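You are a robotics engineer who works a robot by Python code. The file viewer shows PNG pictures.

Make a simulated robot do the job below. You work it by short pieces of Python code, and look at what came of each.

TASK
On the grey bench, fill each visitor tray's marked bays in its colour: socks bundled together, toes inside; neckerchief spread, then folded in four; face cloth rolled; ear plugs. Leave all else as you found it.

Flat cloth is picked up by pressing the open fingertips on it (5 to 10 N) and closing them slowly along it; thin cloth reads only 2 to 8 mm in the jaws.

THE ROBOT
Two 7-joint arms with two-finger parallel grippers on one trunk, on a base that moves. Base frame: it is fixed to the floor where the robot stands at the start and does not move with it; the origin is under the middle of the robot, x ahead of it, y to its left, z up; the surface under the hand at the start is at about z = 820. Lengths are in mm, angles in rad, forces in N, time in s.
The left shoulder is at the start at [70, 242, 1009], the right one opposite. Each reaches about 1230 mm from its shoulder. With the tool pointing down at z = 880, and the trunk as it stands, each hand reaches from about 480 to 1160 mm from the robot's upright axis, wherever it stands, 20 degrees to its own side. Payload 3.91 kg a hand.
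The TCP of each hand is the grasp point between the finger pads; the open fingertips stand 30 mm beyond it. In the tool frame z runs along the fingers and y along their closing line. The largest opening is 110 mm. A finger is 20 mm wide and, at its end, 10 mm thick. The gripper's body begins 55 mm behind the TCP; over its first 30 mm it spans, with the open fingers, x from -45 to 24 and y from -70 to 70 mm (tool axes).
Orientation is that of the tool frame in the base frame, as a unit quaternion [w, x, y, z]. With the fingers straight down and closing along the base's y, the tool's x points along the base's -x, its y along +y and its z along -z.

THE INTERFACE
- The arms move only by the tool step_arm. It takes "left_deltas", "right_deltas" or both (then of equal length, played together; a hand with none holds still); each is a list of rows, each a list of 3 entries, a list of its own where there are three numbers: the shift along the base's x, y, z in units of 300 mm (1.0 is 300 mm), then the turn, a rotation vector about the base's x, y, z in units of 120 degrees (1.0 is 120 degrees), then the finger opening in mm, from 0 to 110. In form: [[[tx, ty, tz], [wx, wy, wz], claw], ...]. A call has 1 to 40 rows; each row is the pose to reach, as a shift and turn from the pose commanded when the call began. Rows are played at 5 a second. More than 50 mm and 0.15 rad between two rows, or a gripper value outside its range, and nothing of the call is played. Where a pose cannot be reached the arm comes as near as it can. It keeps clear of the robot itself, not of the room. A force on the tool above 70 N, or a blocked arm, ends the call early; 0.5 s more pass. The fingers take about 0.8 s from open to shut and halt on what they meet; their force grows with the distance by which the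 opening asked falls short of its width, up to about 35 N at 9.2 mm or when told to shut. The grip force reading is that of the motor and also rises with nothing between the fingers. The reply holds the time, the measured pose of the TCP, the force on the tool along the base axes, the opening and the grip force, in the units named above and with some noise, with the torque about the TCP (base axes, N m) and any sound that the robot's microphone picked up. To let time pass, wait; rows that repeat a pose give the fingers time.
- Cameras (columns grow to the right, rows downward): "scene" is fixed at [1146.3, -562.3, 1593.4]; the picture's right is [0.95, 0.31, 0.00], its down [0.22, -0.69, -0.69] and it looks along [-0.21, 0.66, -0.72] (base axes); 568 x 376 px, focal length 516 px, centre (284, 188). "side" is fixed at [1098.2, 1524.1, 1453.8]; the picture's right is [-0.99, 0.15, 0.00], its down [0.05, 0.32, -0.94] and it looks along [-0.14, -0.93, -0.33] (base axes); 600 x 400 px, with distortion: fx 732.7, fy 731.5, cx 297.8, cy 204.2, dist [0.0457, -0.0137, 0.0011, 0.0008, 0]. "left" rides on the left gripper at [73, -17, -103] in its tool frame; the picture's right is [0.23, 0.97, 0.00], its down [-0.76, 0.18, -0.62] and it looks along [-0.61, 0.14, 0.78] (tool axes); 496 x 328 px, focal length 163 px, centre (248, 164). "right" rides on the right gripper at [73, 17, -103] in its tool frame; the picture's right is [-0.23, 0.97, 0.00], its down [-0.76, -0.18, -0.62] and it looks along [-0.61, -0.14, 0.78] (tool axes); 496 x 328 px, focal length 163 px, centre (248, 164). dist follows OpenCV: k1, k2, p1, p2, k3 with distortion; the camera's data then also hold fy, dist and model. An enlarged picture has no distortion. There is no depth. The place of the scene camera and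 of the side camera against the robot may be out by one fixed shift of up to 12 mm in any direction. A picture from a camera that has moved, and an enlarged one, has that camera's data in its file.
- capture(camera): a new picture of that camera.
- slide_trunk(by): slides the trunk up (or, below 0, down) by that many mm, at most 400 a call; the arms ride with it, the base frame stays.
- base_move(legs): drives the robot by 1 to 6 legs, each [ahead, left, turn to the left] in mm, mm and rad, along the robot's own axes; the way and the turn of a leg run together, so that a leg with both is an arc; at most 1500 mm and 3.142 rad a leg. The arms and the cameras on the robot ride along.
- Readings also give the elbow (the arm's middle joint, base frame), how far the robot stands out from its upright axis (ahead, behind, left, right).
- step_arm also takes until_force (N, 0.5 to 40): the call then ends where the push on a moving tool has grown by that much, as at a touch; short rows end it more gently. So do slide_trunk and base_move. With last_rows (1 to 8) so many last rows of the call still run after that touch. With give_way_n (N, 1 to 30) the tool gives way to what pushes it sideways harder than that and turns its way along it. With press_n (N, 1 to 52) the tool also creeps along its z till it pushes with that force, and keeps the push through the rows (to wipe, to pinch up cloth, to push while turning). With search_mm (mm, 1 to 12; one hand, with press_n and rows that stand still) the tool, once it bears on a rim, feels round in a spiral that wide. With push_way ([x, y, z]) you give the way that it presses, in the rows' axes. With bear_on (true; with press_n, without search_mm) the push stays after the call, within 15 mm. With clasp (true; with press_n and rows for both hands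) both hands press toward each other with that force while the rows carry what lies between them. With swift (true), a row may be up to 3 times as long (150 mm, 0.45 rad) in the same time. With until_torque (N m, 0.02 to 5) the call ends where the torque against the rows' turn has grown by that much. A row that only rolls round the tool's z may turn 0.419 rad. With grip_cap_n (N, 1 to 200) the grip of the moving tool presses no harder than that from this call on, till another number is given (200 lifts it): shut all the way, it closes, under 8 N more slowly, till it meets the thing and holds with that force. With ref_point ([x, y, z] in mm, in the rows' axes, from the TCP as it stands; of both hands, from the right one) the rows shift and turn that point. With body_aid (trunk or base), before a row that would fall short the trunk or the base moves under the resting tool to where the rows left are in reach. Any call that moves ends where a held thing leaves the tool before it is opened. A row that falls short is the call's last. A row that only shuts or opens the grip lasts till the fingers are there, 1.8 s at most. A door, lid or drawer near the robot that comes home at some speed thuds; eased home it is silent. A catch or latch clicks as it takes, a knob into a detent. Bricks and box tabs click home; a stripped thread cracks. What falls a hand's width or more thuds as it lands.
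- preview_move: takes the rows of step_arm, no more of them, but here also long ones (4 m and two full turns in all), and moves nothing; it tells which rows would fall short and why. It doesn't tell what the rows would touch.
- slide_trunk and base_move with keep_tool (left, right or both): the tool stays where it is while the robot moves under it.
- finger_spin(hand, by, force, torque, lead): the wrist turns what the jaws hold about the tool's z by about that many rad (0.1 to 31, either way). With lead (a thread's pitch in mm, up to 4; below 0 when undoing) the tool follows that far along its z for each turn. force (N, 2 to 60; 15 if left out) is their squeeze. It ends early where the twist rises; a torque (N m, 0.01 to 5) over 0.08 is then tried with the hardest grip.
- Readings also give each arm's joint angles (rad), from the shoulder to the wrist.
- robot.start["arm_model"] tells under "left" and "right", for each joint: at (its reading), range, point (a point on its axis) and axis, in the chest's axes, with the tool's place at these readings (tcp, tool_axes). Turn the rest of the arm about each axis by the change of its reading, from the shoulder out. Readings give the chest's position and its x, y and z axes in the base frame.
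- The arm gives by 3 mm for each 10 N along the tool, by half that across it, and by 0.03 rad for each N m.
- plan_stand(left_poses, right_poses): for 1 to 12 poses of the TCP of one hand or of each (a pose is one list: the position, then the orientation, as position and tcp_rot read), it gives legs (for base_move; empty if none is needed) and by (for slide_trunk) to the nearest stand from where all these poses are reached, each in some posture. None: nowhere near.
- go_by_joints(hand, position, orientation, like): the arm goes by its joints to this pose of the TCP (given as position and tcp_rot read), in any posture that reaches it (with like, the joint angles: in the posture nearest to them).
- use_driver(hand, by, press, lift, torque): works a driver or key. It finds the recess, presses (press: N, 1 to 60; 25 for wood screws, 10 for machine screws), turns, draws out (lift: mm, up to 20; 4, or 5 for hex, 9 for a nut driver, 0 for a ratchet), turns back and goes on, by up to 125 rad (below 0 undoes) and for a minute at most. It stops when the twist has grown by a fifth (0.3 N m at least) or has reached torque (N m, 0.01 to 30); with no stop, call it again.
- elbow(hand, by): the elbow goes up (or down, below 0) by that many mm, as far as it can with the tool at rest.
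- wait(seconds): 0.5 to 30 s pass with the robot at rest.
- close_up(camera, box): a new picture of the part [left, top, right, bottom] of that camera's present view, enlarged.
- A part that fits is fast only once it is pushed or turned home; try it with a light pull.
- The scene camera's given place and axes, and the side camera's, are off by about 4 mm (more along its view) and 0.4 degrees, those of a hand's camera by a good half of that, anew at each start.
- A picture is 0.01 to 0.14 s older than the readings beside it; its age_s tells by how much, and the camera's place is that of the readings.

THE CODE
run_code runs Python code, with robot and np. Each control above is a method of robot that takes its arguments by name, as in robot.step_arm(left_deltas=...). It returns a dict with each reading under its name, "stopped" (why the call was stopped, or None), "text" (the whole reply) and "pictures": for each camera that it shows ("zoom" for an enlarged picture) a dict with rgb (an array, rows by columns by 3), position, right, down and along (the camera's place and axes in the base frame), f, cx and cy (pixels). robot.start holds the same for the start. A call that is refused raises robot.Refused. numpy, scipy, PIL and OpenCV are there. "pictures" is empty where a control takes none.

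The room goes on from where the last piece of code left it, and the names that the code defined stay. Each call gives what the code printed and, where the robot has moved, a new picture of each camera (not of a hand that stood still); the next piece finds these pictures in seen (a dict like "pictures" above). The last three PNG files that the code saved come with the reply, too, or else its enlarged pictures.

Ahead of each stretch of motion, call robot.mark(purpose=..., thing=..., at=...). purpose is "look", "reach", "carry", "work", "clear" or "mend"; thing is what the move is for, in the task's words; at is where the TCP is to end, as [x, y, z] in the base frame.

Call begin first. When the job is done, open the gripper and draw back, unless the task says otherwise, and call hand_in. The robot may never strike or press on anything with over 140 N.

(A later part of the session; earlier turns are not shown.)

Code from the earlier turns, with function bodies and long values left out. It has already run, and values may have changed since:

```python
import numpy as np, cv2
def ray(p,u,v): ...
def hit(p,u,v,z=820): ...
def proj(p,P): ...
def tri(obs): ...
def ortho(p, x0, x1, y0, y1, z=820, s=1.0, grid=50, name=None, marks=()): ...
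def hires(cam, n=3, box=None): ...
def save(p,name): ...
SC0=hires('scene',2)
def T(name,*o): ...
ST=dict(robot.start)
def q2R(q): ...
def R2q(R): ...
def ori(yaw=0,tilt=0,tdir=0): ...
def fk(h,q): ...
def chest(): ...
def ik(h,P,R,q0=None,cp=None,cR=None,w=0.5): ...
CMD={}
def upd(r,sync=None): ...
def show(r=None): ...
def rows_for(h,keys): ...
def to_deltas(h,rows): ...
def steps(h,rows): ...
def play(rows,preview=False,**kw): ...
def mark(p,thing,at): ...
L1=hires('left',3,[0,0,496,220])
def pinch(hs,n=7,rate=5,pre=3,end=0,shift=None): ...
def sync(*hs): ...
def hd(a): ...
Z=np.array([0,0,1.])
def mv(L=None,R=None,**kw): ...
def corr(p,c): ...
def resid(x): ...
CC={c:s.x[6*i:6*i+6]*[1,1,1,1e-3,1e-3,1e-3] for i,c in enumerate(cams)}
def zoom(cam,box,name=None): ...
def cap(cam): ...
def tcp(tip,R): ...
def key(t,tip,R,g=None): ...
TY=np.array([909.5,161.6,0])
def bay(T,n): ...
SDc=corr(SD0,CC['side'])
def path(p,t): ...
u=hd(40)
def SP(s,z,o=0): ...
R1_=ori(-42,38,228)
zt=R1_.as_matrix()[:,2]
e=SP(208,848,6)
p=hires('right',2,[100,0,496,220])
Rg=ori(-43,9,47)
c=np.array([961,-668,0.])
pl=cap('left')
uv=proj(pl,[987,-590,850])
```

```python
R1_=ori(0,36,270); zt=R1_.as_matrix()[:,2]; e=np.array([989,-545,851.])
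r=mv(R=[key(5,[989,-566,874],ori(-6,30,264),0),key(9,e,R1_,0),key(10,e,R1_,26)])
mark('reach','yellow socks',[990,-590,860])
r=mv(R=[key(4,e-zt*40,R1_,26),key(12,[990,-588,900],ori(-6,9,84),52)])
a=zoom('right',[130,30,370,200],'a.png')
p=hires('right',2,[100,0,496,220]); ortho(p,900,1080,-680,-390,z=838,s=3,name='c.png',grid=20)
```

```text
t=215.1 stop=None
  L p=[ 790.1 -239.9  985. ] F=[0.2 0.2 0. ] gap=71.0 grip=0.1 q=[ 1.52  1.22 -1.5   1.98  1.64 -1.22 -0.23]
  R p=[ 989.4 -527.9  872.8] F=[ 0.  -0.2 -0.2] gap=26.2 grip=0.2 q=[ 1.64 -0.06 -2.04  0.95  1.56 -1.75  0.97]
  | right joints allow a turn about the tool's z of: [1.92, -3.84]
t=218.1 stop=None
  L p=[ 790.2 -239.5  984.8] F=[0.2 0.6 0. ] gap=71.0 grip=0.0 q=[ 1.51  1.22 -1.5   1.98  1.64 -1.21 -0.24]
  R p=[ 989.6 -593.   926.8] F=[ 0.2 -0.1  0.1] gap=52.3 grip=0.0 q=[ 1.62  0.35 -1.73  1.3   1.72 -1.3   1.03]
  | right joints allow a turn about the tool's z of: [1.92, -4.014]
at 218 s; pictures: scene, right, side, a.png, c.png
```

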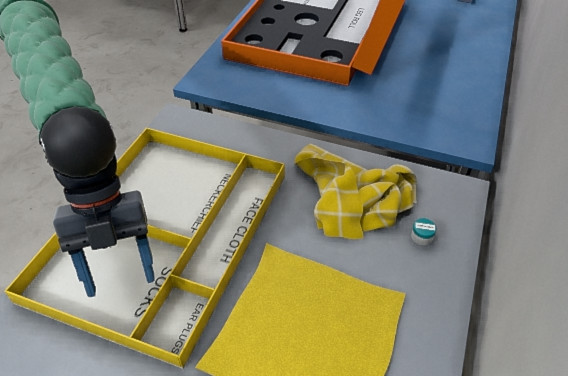

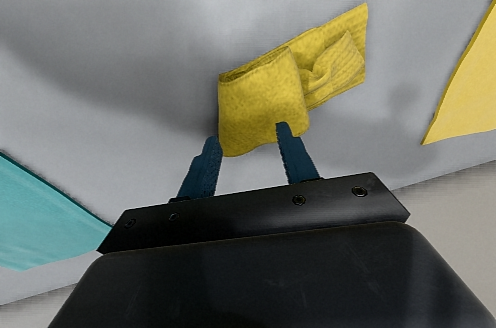

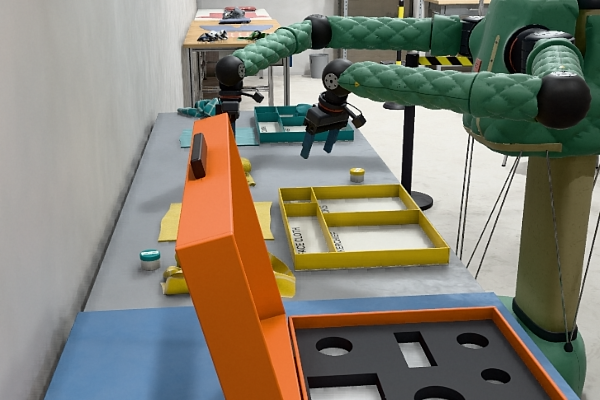

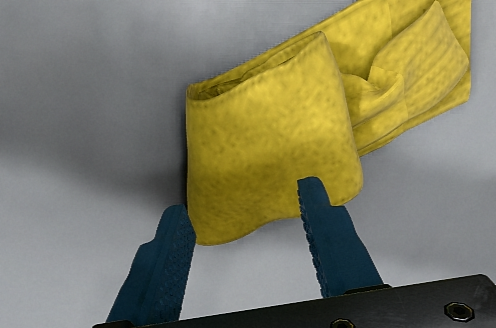

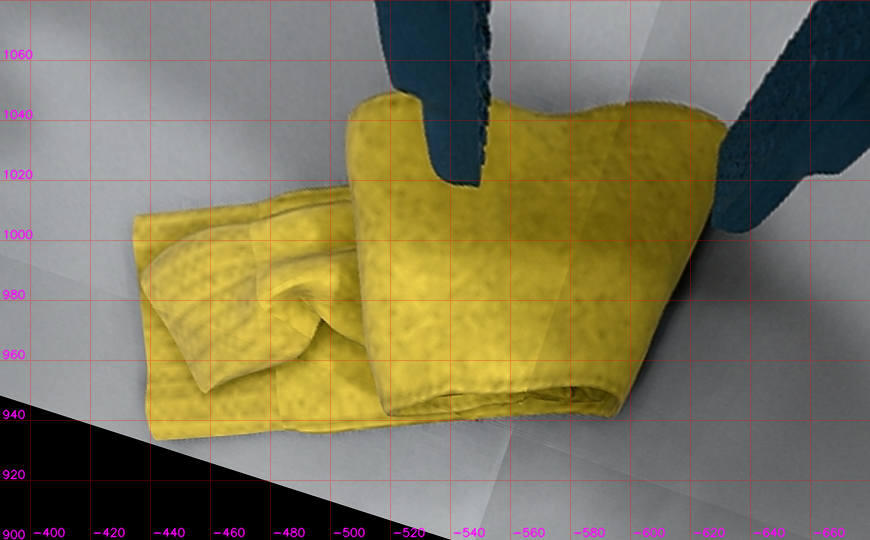

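```python
sync('right')
Rg=ori(-14,9,76); c=np.array([992,-592,0.])
r=mv(R=[key(4,c+Z*860,Rg,62),key(8,c+Z*831,Rg,62)])
r=pinch(['right'],n=7,rate=8,pre=3,shift={'right':hd(76)*12-Z*2.5})
mark('work','yellow socks',tcp([976,-455,856],ori(4,36,274)))
R1_=ori(4,36,274); zt=R1_.as_matrix()[:,2]; e=np.array([976,-452,856.])
r=mv(R=[key(4,[992,-560,862],ori(-9,4,261),0),key(9,[985,-520,894],ori(-2,20,268),0),key(14,[978,-474,884],ori(3,31,273),0),key(18,e,R1_,0)])
a=zoom('right',[130,30,370,200],'a.png')
pl=cap('left'); uv=proj(pl,[980,-470,850]); print(uv)
a=zoom('left',[uv[0]-45,uv[1]-30,uv[0]+45,uv[1]+30],'b.png')
```

```text
t=220.0 stop=None
  L p=[ 790.  -239.8  985. ] F=[0.2 0.6 0. ] gap=71.0 grip=0.0 q=[ 1.52  1.22 -1.5   1.98  1.64 -1.22 -0.23]
  R p=[ 990.9 -596.5  860.9] F=[-0.1 -0.3  3.2] gap=62.2 grip=0.1 q=[ 1.57  0.35 -1.77  1.29  1.68 -1.22  1.17]
  | right joints allow a turn about the tool's z of: [1.92, -4.014]
t=222.7 stop=None
  L p=[ 790.  -239.9  985. ] F=[0.  0.5 0.1] gap=71.0 grip=0.2 q=[ 1.52  1.22 -1.5   1.97  1.64 -1.22 -0.23]
  R p=[ 993.9 -585.5  862.1] F=[-1.1 -1.4  8.3] gap=11.5 grip=34.0 q=[ 1.56  0.33 -1.76  1.27  1.67 -1.23  1.17]
  | right joints allow a turn about the tool's z of: [1.92, -4.014]
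t=226.8 stop=None
  L p=[ 790.1 -240.   985.1] F=[0.5 0.4 0.1] gap=71.0 grip=0.1 q=[ 1.52  1.22 -1.5   1.98  1.64 -1.22 -0.23]
  R p=[ 974.4 -434.1  877.6] F=[-0.3 -0.3  0.8] gap=10.8 grip=30.9 q=[ 1.62 -0.22 -2.02  0.81  1.54 -1.77  0.92]
  | right joints allow a turn about the tool's z of: [2.094, -3.84]
[239.71 172.02]
at 227 s; pictures: scene, right, side, a.png, b.png
```

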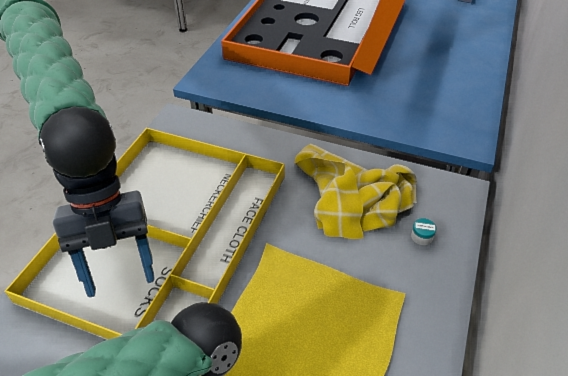

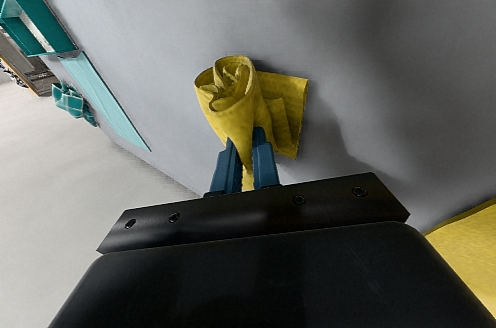

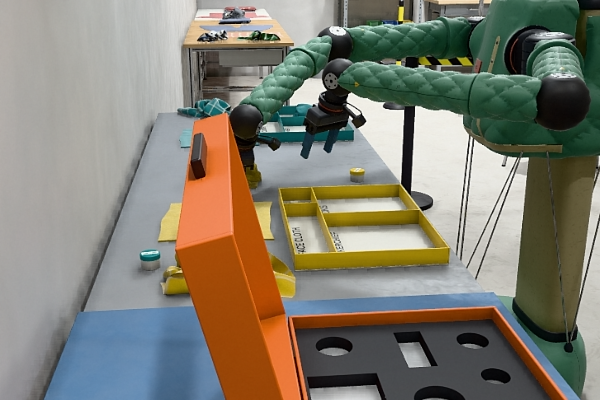

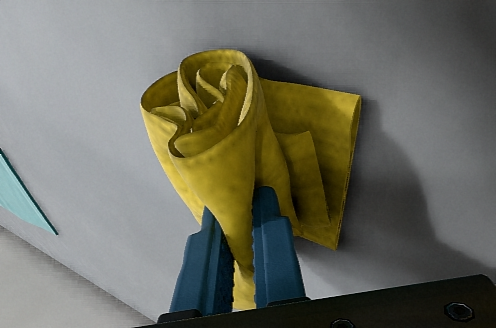

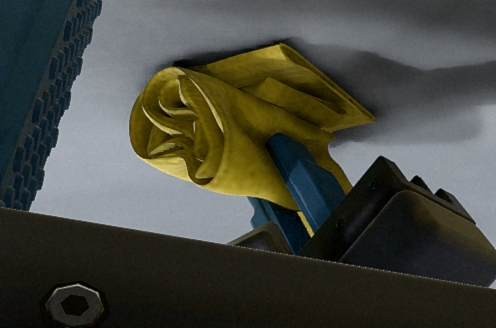

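```python
mark('reach','yellow socks',[980,-475,853])
r=mv(R=[key(1,e,R1_,32),key(5,e-zt*42,R1_,32),key(12,[980,-478,912],ori(0),108)])
a=zoom('right',[130,30,370,200],'a.png')
p=hires('right',2,[100,0,400,220]); ortho(p,890,1070,-580,-370,z=838,s=3,name='b.png',grid=20)
N0=hires('scene',6,[280,135,430,250]); save(N0,'c.png')
```

```text
t=230.2 stop=None
  L p=[ 790.1 -239.5  984.9] F=[0.  0.6 0.2] gap=71.0 grip=0.0 q=[ 1.52  1.22 -1.5   1.98  1.64 -1.22 -0.23]
  R p=[ 980.2 -477.9  939. ] F=[ 0.2 -0.3  0.1] gap=108.0 grip=0.1 q=[ 1.65  0.12 -1.77  1.14  1.71 -1.43  1.01]
  | right joints allow a turn about the tool's z of: [2.269, -3.84]
at 231 s; pictures: scene, right, side, a.png, b.png, c.png
```

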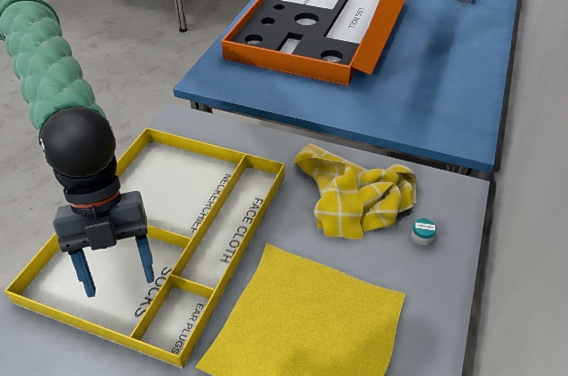

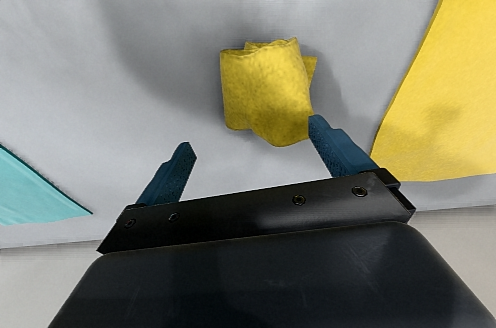

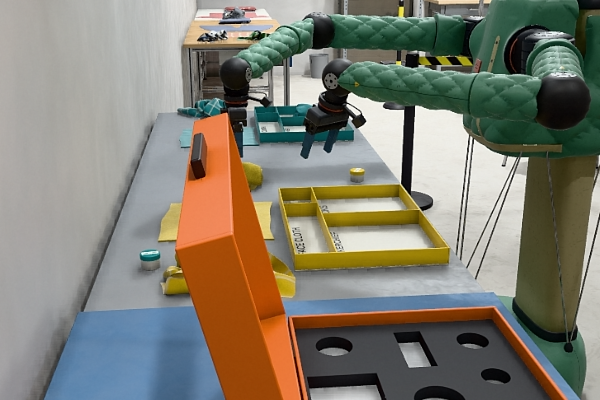

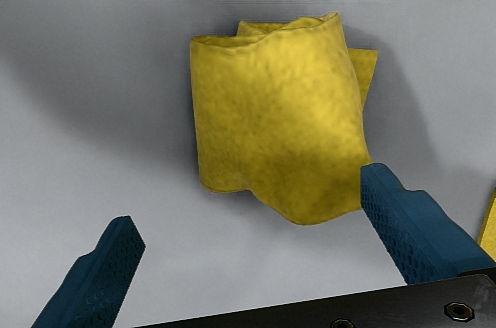

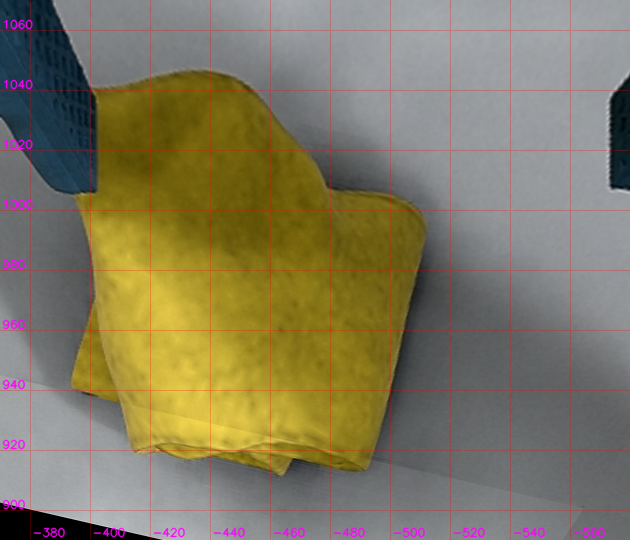

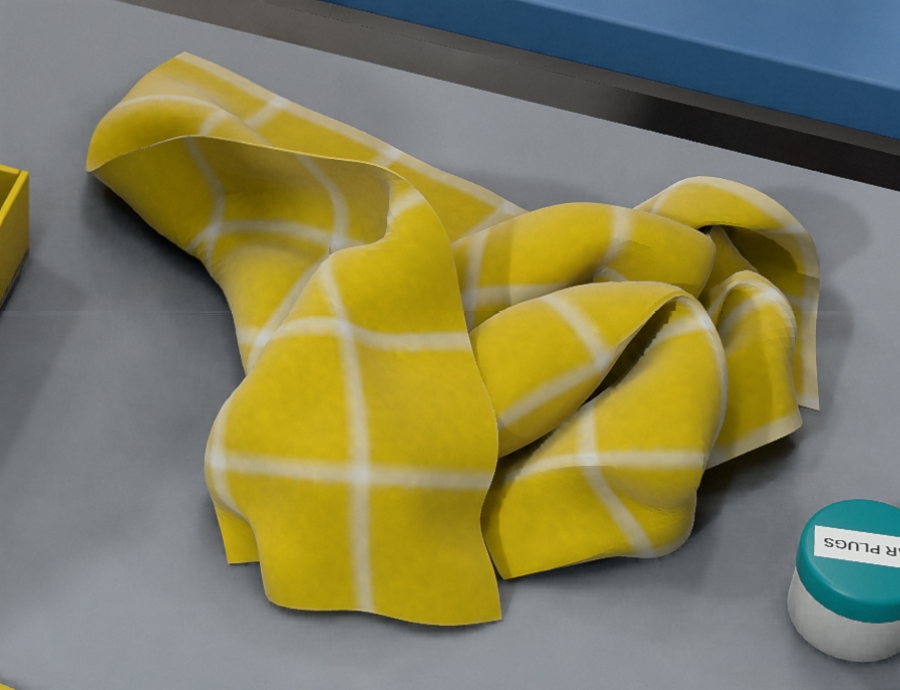

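```python
sync('right')
Rg=ori(-4)
r=mv(R=[(4,[963,-454,900],Rg,110),(9,[963,-452,851.8],Rg,110)])
r=mv(R=[(1,None,None,75),(2,None,None,44)])
r=mv(R=[(1,None,None,0)],grip_cap_n=9)
b=bay(TY,'socks'); print(b)
mark('carry','yellow socks',b+Z*858)
r=mv(R=[(4,[955,-460,905],None,0),(11,[800,-620,990],None,0)])
a=zoom('right',[130,30,370,200],'a.png')
SCc=corr(SC0,CC['scene']); L1c=corr(L1,CC['left'])
for n,uv in dict(case_bottom_far=(697,169),case_bottom_near=(446,117),blue_corner=(347,179),blue_far=(988,331)).items(): print(n,hit(SCc,*uv,820))
for z in (850,860,880): print(z,'lid low corner',hit(SCc,742,148,z), 'hinge',hit(SCc,705,135,z))
for y in (450,500,550): 
    for uv in [(336,125),(470,92)]:
        d=ray(SDc,*uv); o=SDc['position']; print(y,(o+d*(y-o[1])/d[1]).round())
```

```text
t=232.9 stop=None
  L p=[ 789.9 -239.9  985.1] F=[0.3 0.4 0. ] gap=71.0 grip=0.0 q=[ 1.51  1.22 -1.5   1.98  1.64 -1.22 -0.23]
  R p=[ 963.1 -451.9  854.6] F=[-1.2 -1.4  8.1] gap=107.8 grip=0.0 q=[ 1.56  0.09 -1.8   1.13  1.66 -1.35  1.12]
  | right joints allow a turn about the tool's z of: [1.92, -4.014]
t=235.4 stop=None
  L p=[ 790.  -239.7  985.1] F=[ 0.3  0.6 -0.1] gap=71.0 grip=0.1 q=[ 1.51  1.22 -1.5   1.98  1.64 -1.22 -0.23]
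  R p=[ 962.5 -451.   855. ] F=[0.3 1.6 8.8] gap=44.6 grip=3.1 q=[ 1.56  0.08 -1.8   1.13  1.65 -1.35  1.12]
  | right joints allow a turn about the tool's z of: [1.92, -4.014]
t=237.0 stop=None
  L p=[ 789.9 -240.   985.2] F=[ 0.4  0.4 -0.2] gap=71.0 grip=0.1 q=[ 1.51  1.22 -1.5   1.97  1.64 -1.22 -0.23]
  R p=[ 962.6 -451.4  855. ] F=[-0.1  1.3  9.1] gap=34.8 grip=7.0 q=[ 1.56  0.08 -1.8   1.13  1.65 -1.35  1.12]
  | right joints allow a turn about the tool's z of: [1.92, -4.014]
[ 687.93 -167.53    0.  ]
t=239.7 stop=None
  L p=[ 790.2 -239.7  984.9] F=[0.  0.4 0. ] gap=71.0 grip=0.1 q=[ 1.51  1.22 -1.49  1.97  1.64 -1.22 -0.24]
  R p=[ 799.9 -619.7  990.4] F=[ 0.  -0.1 -0.2] gap=27.1 grip=5.6 q=[ 1.76  0.52 -1.77  1.83  1.7  -1.43  1.36]
  | right joints allow a turn about the tool's z of: [1.571, -4.363]
case_bottom_far [960.85 527.57 820.  ]
case_bottom_near [609.51 542.17 820.  ]
blue_corner [544.82 373.35 820.  ]
blue_far [1325.57  332.6   820.  ]
850 lid low corner [1011.6   545.98  850.  ] hinge [961.05 560.24 850.  ]
860 lid low corner [1013.42  531.06  860.  ] hinge [963.54 545.12 860.  ]
880 lid low corner [1017.04  501.2   880.  ] hinge [968.53 514.88 880.  ]
450 [1101.  450. 1207.]
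450 [1051.  450. 1217.]
500 [1101.  500. 1218.]
500 [1053.  500. 1228.]
550 [1101.  550. 1229.]
550 [1056.  550. 1239.]
at 240 s; pictures: scene, right, side, a.png
```

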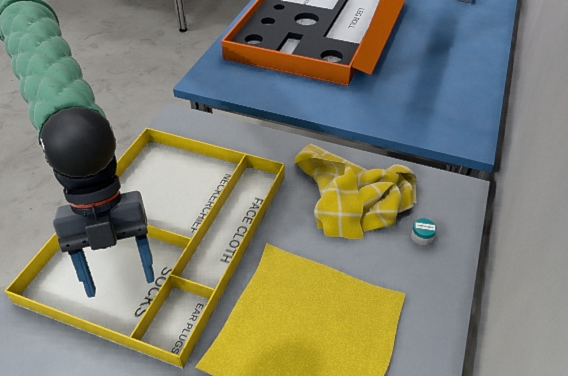

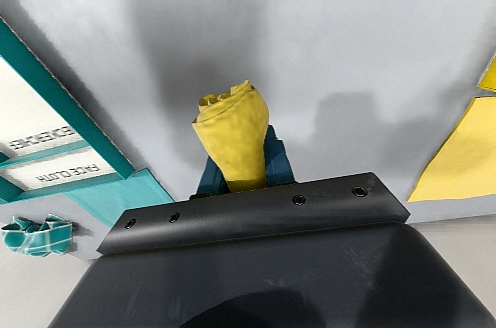

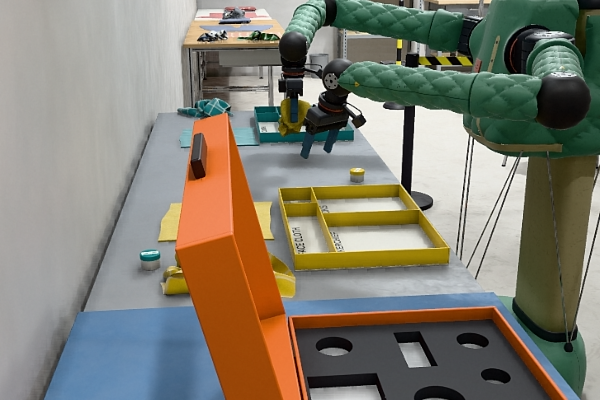

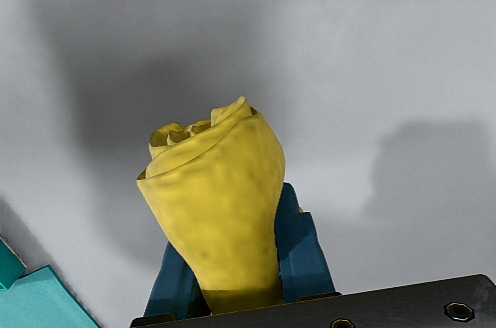

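```python
pl=cap('side'); uv=proj(pl,[800,-620,985]); a=zoom('side',[uv[0]-40,uv[1]-27,uv[0]+40,uv[1]+27],'a.png')
print(ST['left_elbow'],ST['right_elbow'])
r=upd(robot.base_move(legs=[[72,583,0]]),['left','right']); show(r); print(ST['robot x, y, heading'])
r=mv(R=[(10,b+[20,15,960],ori(-3),0),(15,b+Z*900,None,0),(20,b+Z*858,None,0)])
mark('clear','yellow socks',b+Z*960)
r=mv(R=[(1,b+Z*858,None,60),(3,b+Z*866,None,88),(9,b+[5,5,975],None,88)],grip_cap_n=200)
a=zoom('right',[130,20,370,190],'b.png'); a=zoom('scene',[30,215,150,300],'c.png')
```

```text
[345.0, 124.9, 1157.0] [617.0, -1088.0, 1253.0]
t=244.2 stop=None
  L p=[860.5 345.4 985.8] F=[ 0.3  0.4 -0.2] gap=71.0 grip=0.0 q=[ 1.51  1.22 -1.49  1.97  1.64 -1.22 -0.23]
  R p=[867.3 -34.8 990. ] F=[-0.2  0.  -0.1] gap=27.1 grip=5.9 q=[ 1.76  0.52 -1.77  1.83  1.7  -1.43  1.36]
[128.3, -23.3, 0.001]
t=248.4 stop=None
  L p=[860.3 346.4 985.4] F=[ 0.   0.2 -0.1] gap=71.0 grip=0.1 q=[ 1.51  1.22 -1.49  1.97  1.64 -1.22 -0.24]
  R p=[ 687.3 -166.5  860.8] F=[-0.9 -0.7  8. ] gap=27.4 grip=6.1 q=[ 1.66  0.84 -1.92  2.29  1.41 -1.31  1.52]
  | right joints allow a turn about the tool's z of: [1.396, -4.538]
t=252.3 stop=None
  L p=[860.8 346.5 985. ] F=[0.3 0.2 0.1] gap=71.0 grip=0.0 q=[ 1.51  1.22 -1.49  1.97  1.64 -1.22 -0.24]
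  R p=[ 693.  -161.2  975.4] F=[-0.1 -0.1  0.2] gap=88.3 grip=0.1 q=[ 1.8   0.85 -1.81  2.3   1.63 -1.42  1.49]
  | right joints allow a turn about the tool's z of: [1.571, -4.363]
at 252 s; pictures: scene, right, left, side, a.png, b.png, c.png
```

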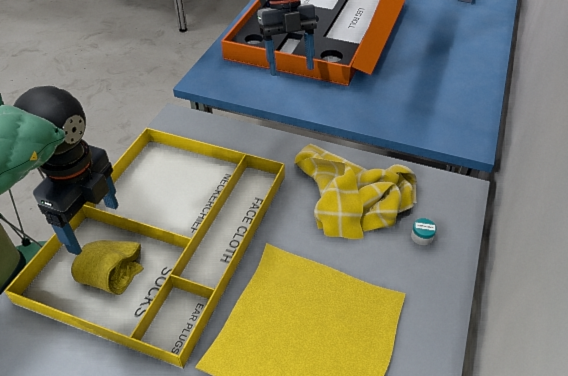

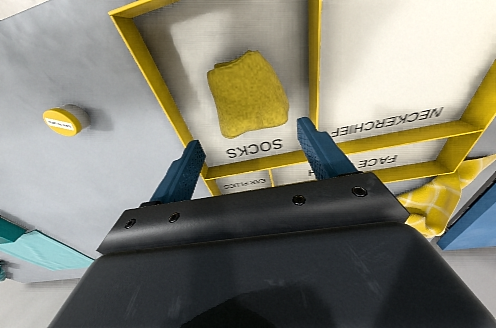

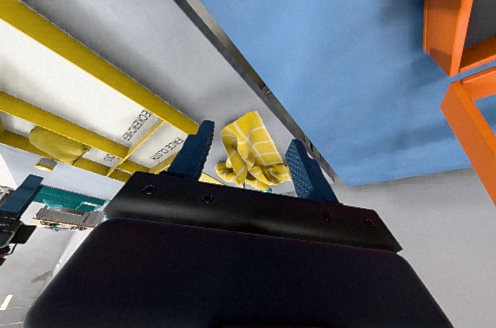

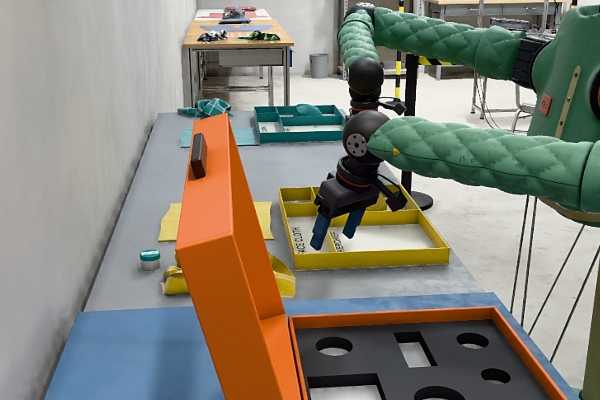

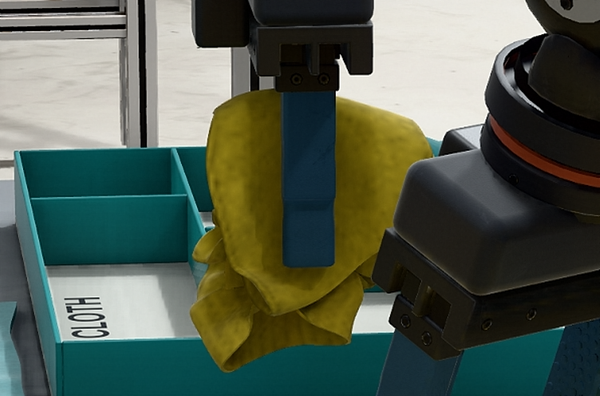

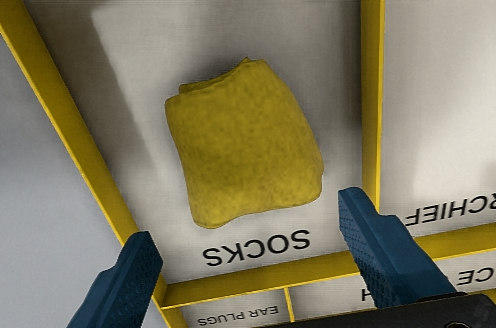

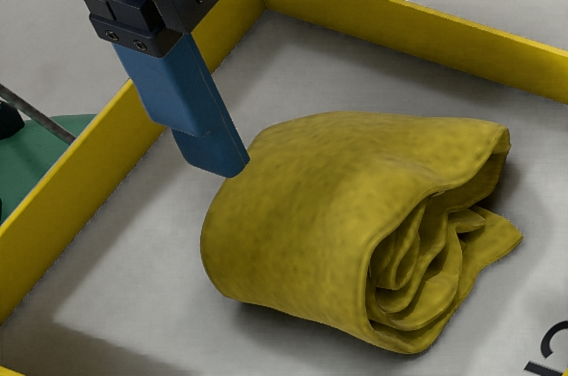

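```python
N1=hires('left',6,[200,95,320,200]); save(N1,'a.png')
N2=hires('side',6,[150,245,310,305]); save(N2,'b.png')
ortho(N0,880,1230,20,330,z=826,s=2.5,name='c.png',grid=50)
```

```text
at 252 s; pictures: a.png, b.png, c.png
```

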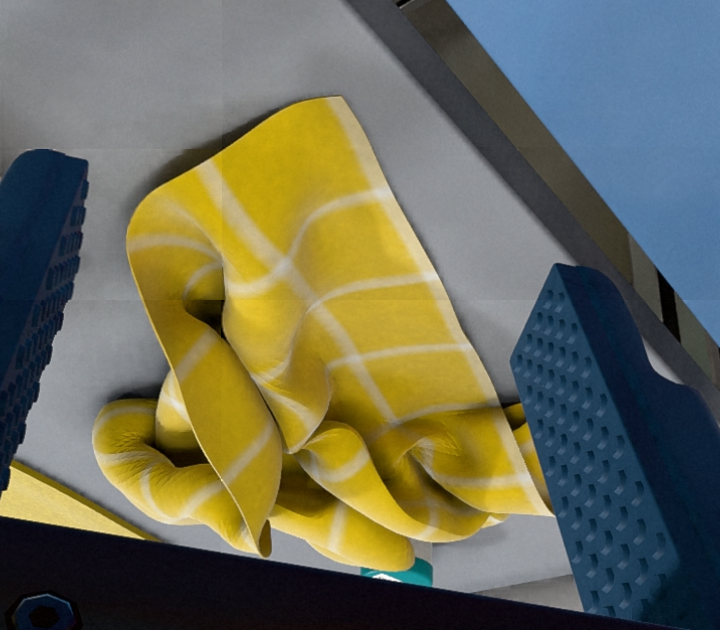

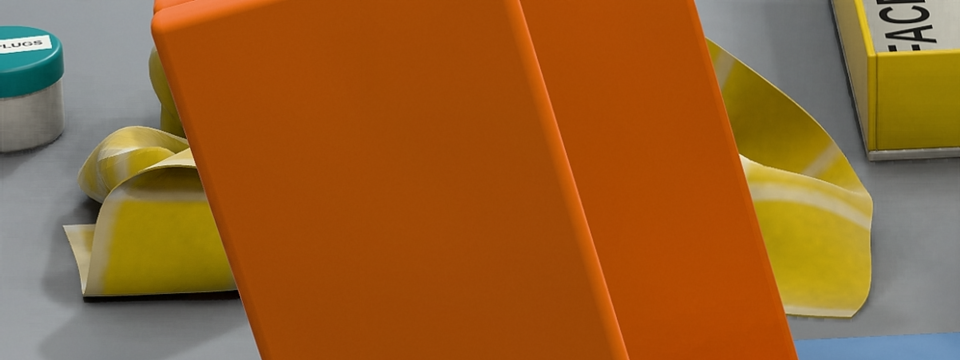

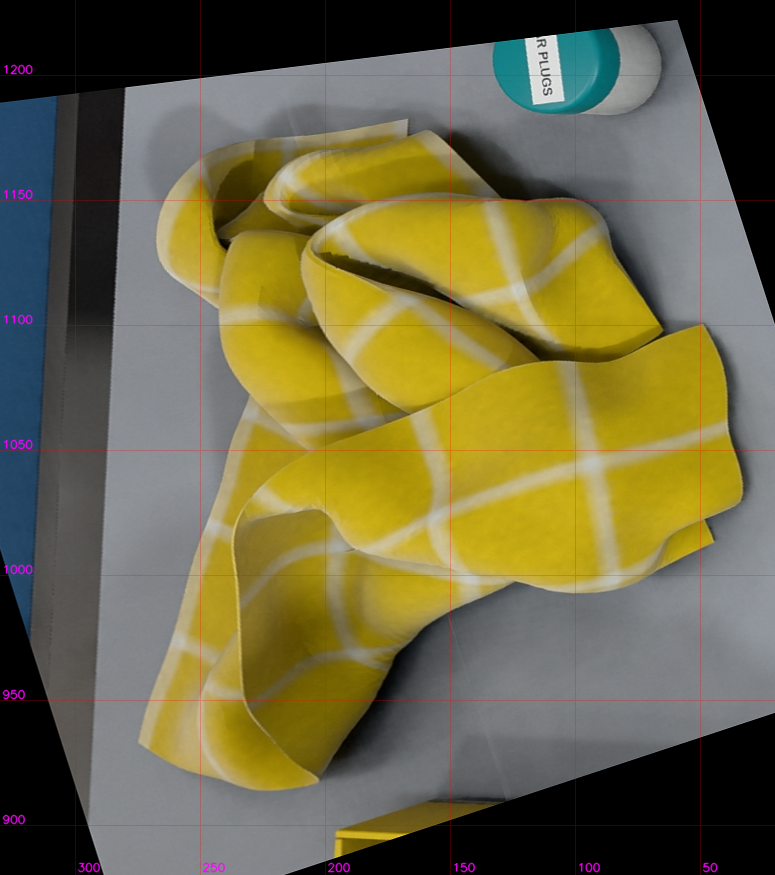

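```python
K2,res=tri([(N0,185,53),(N1,342,96),(N2,852,317)]); print(K2,res)
sync()
cL=K2*[1,1,0]+hd(-63)*14; cR=np.array([1086,44,0.])
RL=ori(27,3,-63); RR=ori(102,3,192)
L=[key(16,cL+Z*872,RL,32)]
R=[(8,[900,-80,1000],ori(45),60),key(19,cR+Z*878,RR,32)]
mv(L,R,preview=True)
mark('reach','yellow neckerchief corners',cR+Z*851)
r=mv(L,R)
A=hires('right',4,[160,60,340,190]); save(A,'a.png'); B=hires('left',4,[160,60,340,190]); save(B,'b.png')
ortho(A,1000,1150,0,130,z=823,s=5,name='c.png',grid=20)
```

```text
[931.68 278.13 821.72] [np.float64(0.633175402820727), np.float64(0.5836493563034323), np.float64(0.4357776950514438)]
left rows 19 max step 12.9 0.138
right rows 19 max step 37.1 0.139
every row is in reach
t=256.6 stop=None
  L p=[936.7 267.4 902.5] F=[0.2 0.4 0.1] gap=31.0 grip=0.1 q=[ 1.51  0.9  -1.6   1.75  1.52 -1.44  1.32]
  R p=[1087.8   44.6  907.5] F=[-0.2 -0.1 -0.2] gap=31.4 grip=0.0 q=[ 1.59  0.16 -1.73  1.04  1.7  -1.48 -0.91]
  | left joints allow a turn about the tool's z of: [4.189, -1.571] right joints allow a turn about the tool's z of: [4.014, -1.92]
at 257 s; pictures: scene, right, left, side, a.png, b.png, c.png
```

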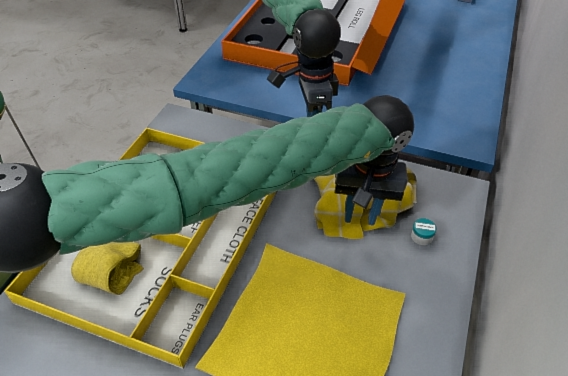

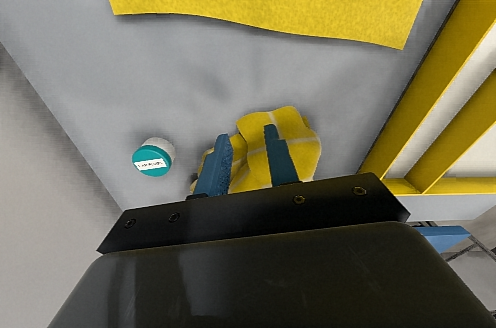

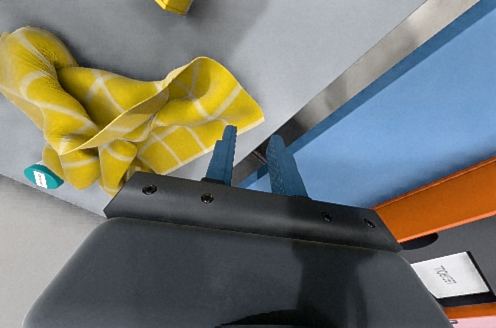

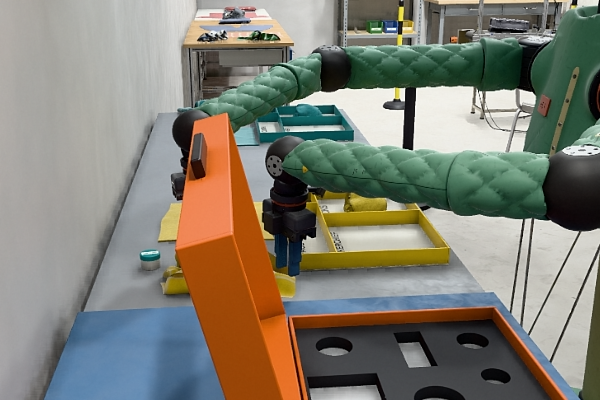

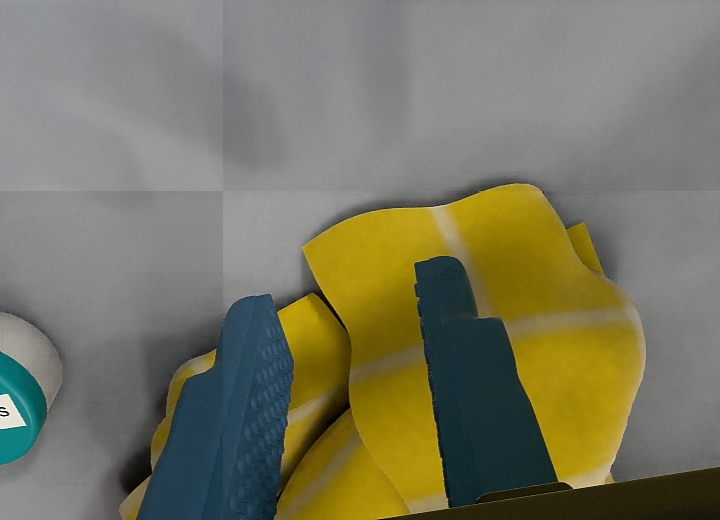

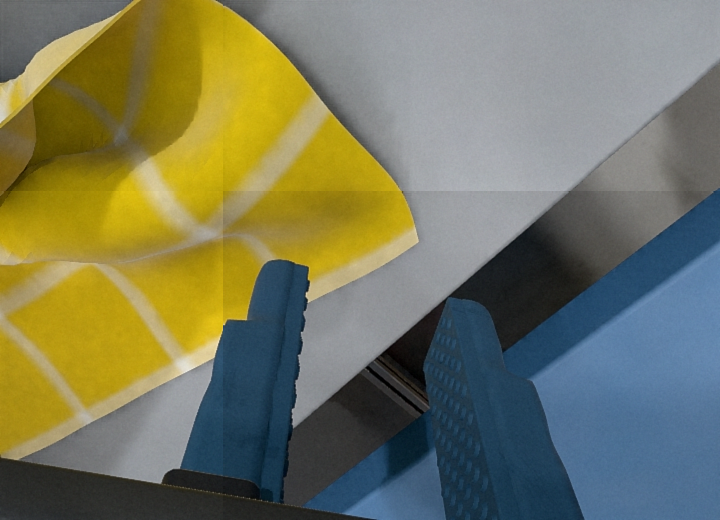

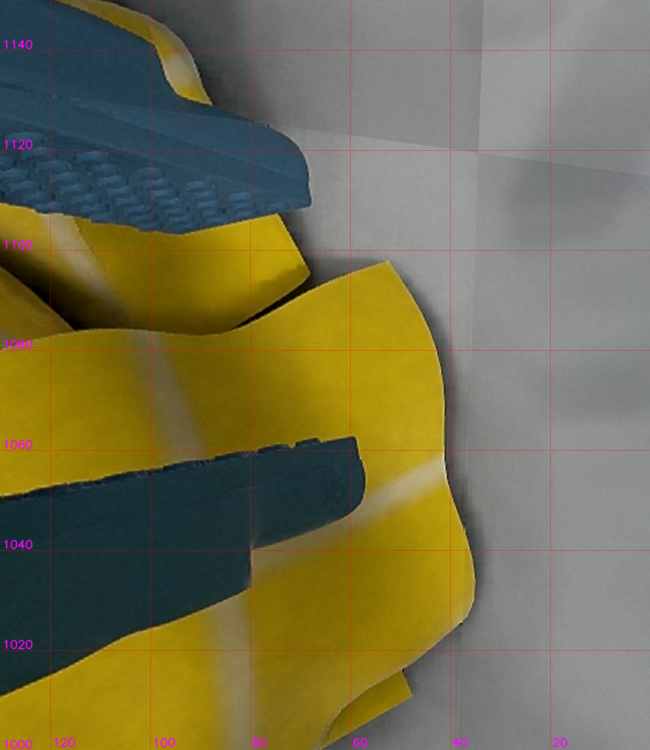

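```python
sync()
RL=ori(27,1,-63); RR=ori(95,1,185)
cL=K2*[1,1,0]+hd(-63)*14; cR=np.array([1085,49,0.])
r=mv([key(4,cL+Z*838,RL,32),key(8,cL+Z*822.5,RL,32)],[key(4,cR+Z*838,RR,32),key(8,cR+Z*822.5,RR,32)])
r=pinch(['left','right'],n=7,rate=5,pre=3)
pL=CMD['left'][0].copy(); pR=CMD['right'][0].copy()
mark('carry','yellow neckerchief',[900,-50,1290])
r=mv([(7,pL+[5,-10,70],None,0)],[(7,pR+[-12,5,70],None,0)])
a=zoom('right',[150,50,350,190],'a.png'); a=zoom('left',[150,50,350,190],'b.png')
```

```text
t=258.5 stop=None
  L p=[938.1 266.  852.5] F=[0.4 0.4 0.3] gap=31.0 grip=0.0 q=[ 1.46  0.88 -1.62  1.72  1.47 -1.42  1.32]
  R p=[1085.3   48.6  852.5] F=[ 0.  -0.1  0.3] gap=31.4 grip=0.1 q=[ 1.53  0.16 -1.74  1.05  1.63 -1.4  -0.77]
  | left joints allow a turn about the tool's z of: [4.189, -1.745] right joints allow a turn about the tool's z of: [3.84, -2.094]
t=275.1 stop=None
  L p=[938.  265.6 851.4] F=[1.7 0.4 7.9] gap=1.9 grip=27.1 q=[ 1.44  0.88 -1.61  1.72  1.46 -1.42  1.32]
  R p=[1085.7   48.5  850.8] F=[0.  0.8 7.1] gap=1.7 grip=18.3 q=[ 1.52  0.16 -1.73  1.04  1.62 -1.4  -0.77]
  | left joints allow a turn about the tool's z of: [4.189, -1.745] right joints allow a turn about the tool's z of: [3.84, -2.094]
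t=276.8 stop=None
  L p=[943.5 256.1 918.1] F=[ 0.   0.6 -0.3] gap=1.7 grip=26.8 q=[ 1.52  0.87 -1.58  1.73  1.52 -1.5   1.33]
  R p=[1073.3   53.8  917.8] F=[ 0.2 -0.1 -0.1] gap=1.7 grip=18.5 q=[ 1.59  0.18 -1.7   1.12  1.65 -1.46 -0.72]
  | left joints allow a turn about the tool's z of: [4.189, -1.571] right joints allow a turn about the tool's z of: [3.665, -2.094]
at 277 s; pictures: scene, right, left, side, a.png, b.png
```

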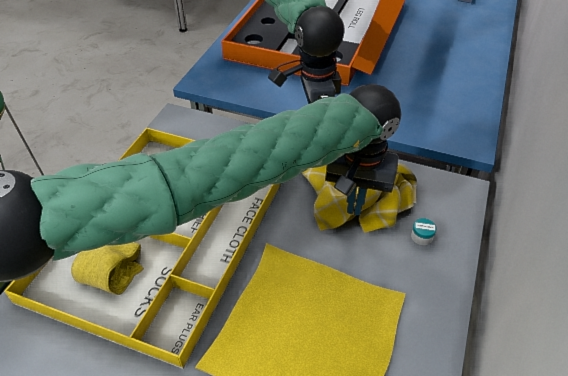

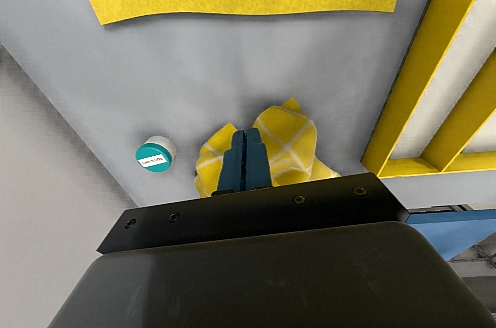

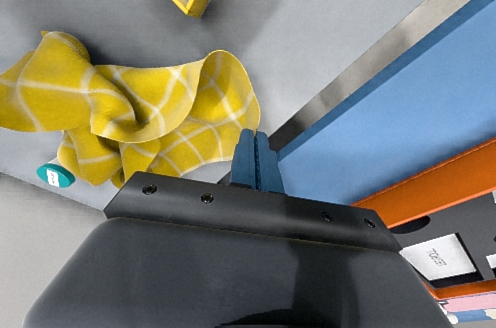

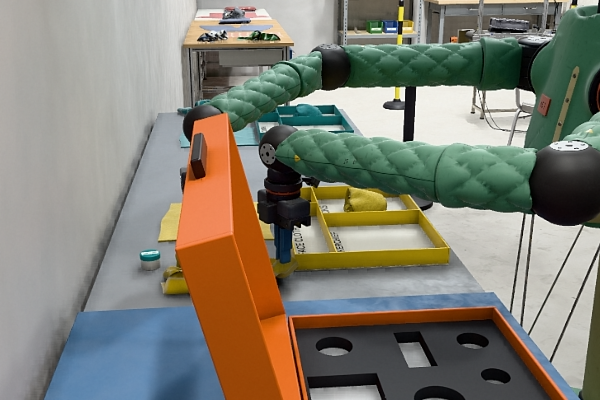

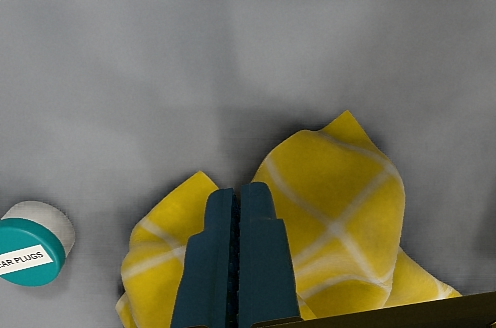

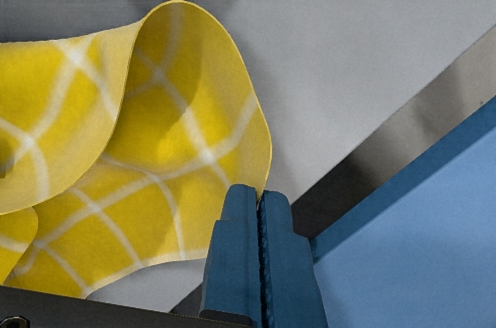

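```python
a=zoom('scene',[300,170,420,250],'a.png'); a=zoom('left',[0,20,200,160],'b.png'); a=zoom('right',[205,105,285,160],'c.png')
```

```text
at 277 s; pictures: a.png, b.png, c.png
```

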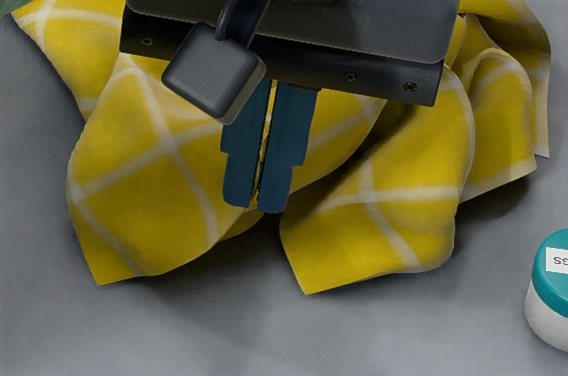

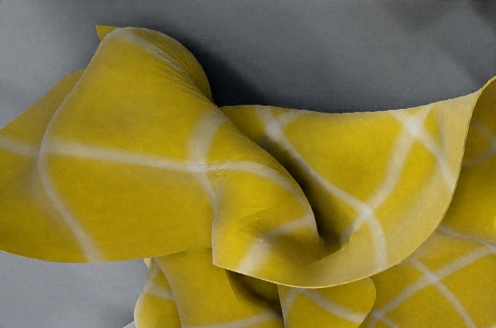

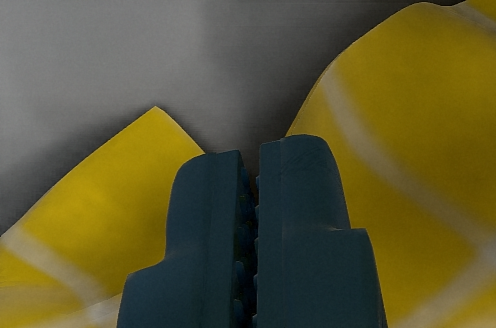

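```python
sync()
pL=CMD['left'][0].copy(); pR=CMD['right'][0].copy()
L=[(7,[965,255,1060],ori(45),0),(14,[965,235,1220],ori(60,8,0),0),(21,[960,215,1315],ori(70,15,0),0)]
R=[(7,[1040,15,1060],ori(97),0),(14,[990,-60,1220],ori(100,8,0),0),(21,[960,-105,1315],ori(100,15,0),0)]
mv(L,R,preview=True)
r=mv(L,R)
a=zoom('scene',[200,0,480,250],'a.png')
```

```text
left rows 21 max step 27.2 0.06
right rows 21 max step 28.6 0.025
every row is in reach
t=281.6 stop=None
  L p=[ 959.9  214.6 1314.9] F=[ 0.4  0.3 -0.2] gap=1.7 grip=26.3 q=[ 1.92  0.75 -1.41  1.61  1.64 -1.78  2.09]
  R p=[ 960.2 -105.  1314.6] F=[ 0.   0.  -0.1] gap=1.7 grip=18.0 q=[ 2.    0.55 -1.52  1.57  1.7  -1.69 -0.71]
  | left joints allow a turn about the tool's z of: [5.061, -0.873] right joints allow a turn about the tool's z of: [3.665, -2.269]
at 282 s; pictures: scene, right, left, side, a.png
```

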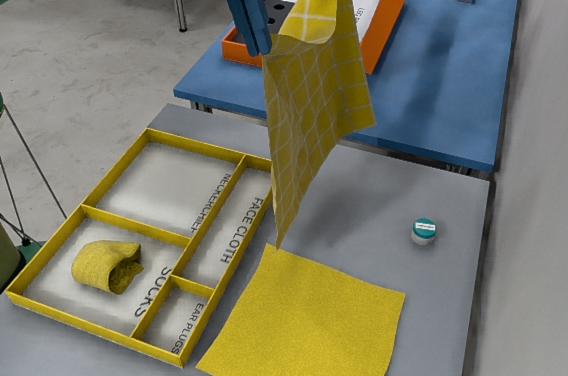

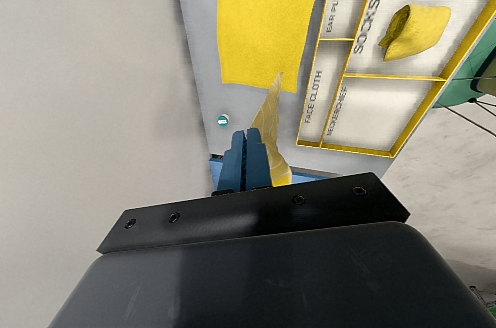

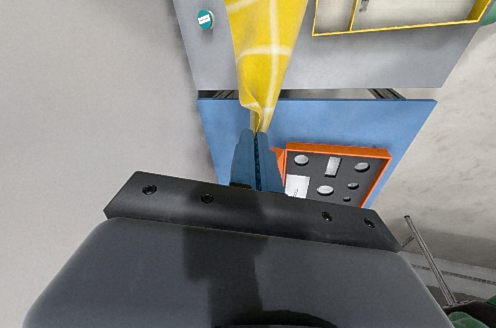

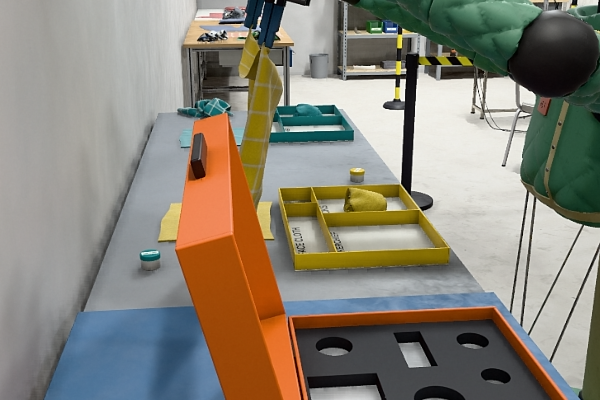

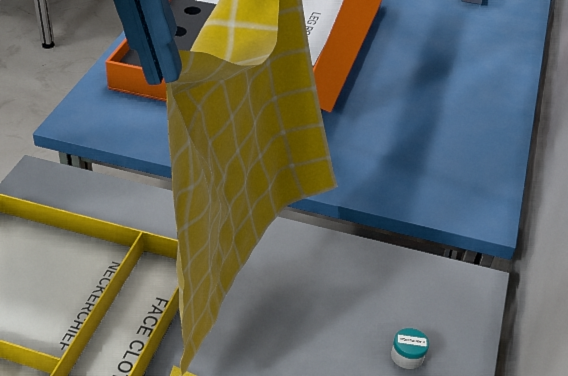

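```python
sc=hires('scene',3,[230,0,420,270]); rr=hires('right',4,[220,50,320,190]); sd=hires('side',4,[215,0,315,230])
save(sc,'a.png'); save(rr,'b.png'); save(sd,'c.png')
```

```text
at 283 s; pictures: a.png, b.png, c.png
```

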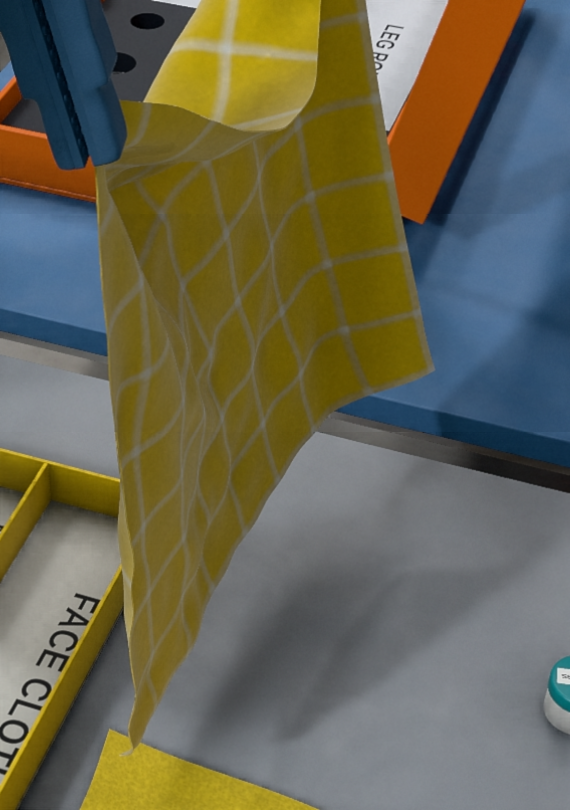

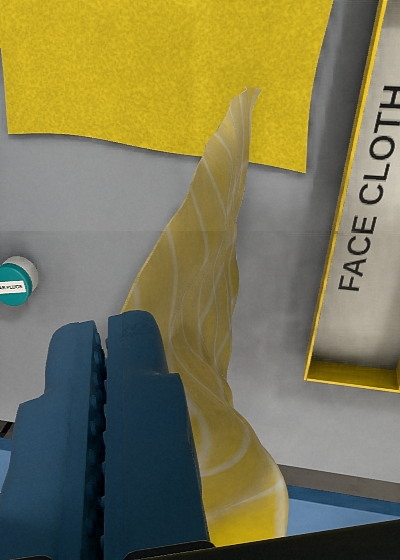

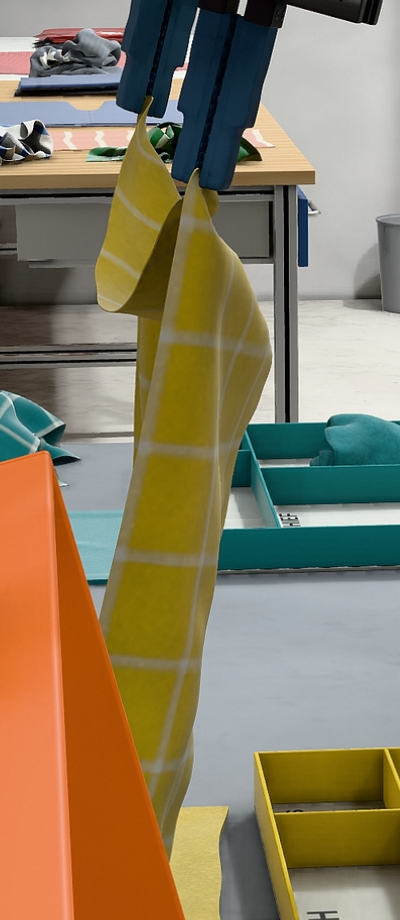

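```python
P,res=tri([(sc,127,754),(rr,259,90)]); print(P,res)
tipR=np.array(ST['right_position'])+30*q2R(ST['right_tcp_rot']).as_matrix()[:,2]; tipL=np.array(ST['left_position'])+30*q2R(ST['left_tcp_rot']).as_matrix()[:,2]
print(tipR,tipL,np.linalg.norm(P-tipR))
for v,uu in [(228,186),(337,165),(450,146),(558,124),(662,108)]:
    d=ray(sd,uu,v); o=sd['position']; print((o+d*(225-o[1])/d[1]).round(1))
d=ray(sc,434,371); o=sc['position']
for y in (200,220,240,260): Q=o+d*(y-o[1])/d[1]; print(Q.round(),np.linalg.norm(Q-tipL).round(),np.linalg.norm(Q-P).round())
```

```text
[967.5  -91.85 910.18] [np.float64(2.0267723070467873), np.float64(2.0267723070468833)]
[ 967.88 -104.92 1285.6 ] [ 967.56  214.65 1285.89] 375.6475020005316
[ 976.9  225.  1268.1]
[ 987.1  225.  1220.3]
[ 996.6  225.  1169.6]
[1007.7  225.  1120.1]
[1016.2  225.  1071.2]
[1073.  200.  976.] 327.0 317.0
[1071.  220.  960.] 342.0 332.0
[1069.  240.  944.] 357.0 349.0
[1067.  260.  928.] 374.0 366.0
at 283 s; pictures: none, as the robot has not moved
```

```python
mark('carry','yellow neckerchief',[790,-766,852])
r=upd(robot.base_move(legs=[[0,-567,0]]),['left','right']); show(r); print(ST['robot x, y, heading'])
yc=-590; w=176
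RL=ori(65,18,0); RR=ori(110,18,0)
L=[key(12,[1205,yc+w,1235],RL,0)]; R=[key(12,[1205,yc-w,1235],RR,0)]
mv(L,R,preview=True)
r=mv(L,R)
a=zoom('side',[130,10,280,200],'a.png')
```

```text
t=286.8 stop=None
  L p=[ 961.2 -361.6 1314.6] F=[0.2 0.1 0. ] gap=1.7 grip=26.7 q=[ 1.92  0.75 -1.41  1.61  1.64 -1.78  2.09]
  R p=[ 959.3 -681.5 1315.1] F=[-0.2  0.1  0. ] gap=1.7 grip=17.9 q=[ 2.    0.54 -1.52  1.57  1.7  -1.69 -0.71]
[130.8, -593.7, -0.005]
left rows 12 max step 30.4 0.012
right rows 12 max step 31.7 0.023
every row is in reach
t=290.1 stop=None
  L p=[1195.7 -414.9 1263.8] F=[0.1 0.1 0. ] gap=1.7 grip=27.0 q=[ 1.83  0.38 -1.47  0.92  1.47 -1.6   1.68]
  R p=[1195.7 -767.5 1263.2] F=[ 0.1 -0.1 -0.2] gap=1.7 grip=18.2 q=[ 1.88  0.36 -1.58  0.91  1.56 -1.55 -1.37]
  | left joints allow a turn about the tool's z of: [4.538, -1.396] right joints allow a turn about the tool's z of: [4.363, -1.571]
at 291 s; pictures: scene, right, left, side, a.png
```

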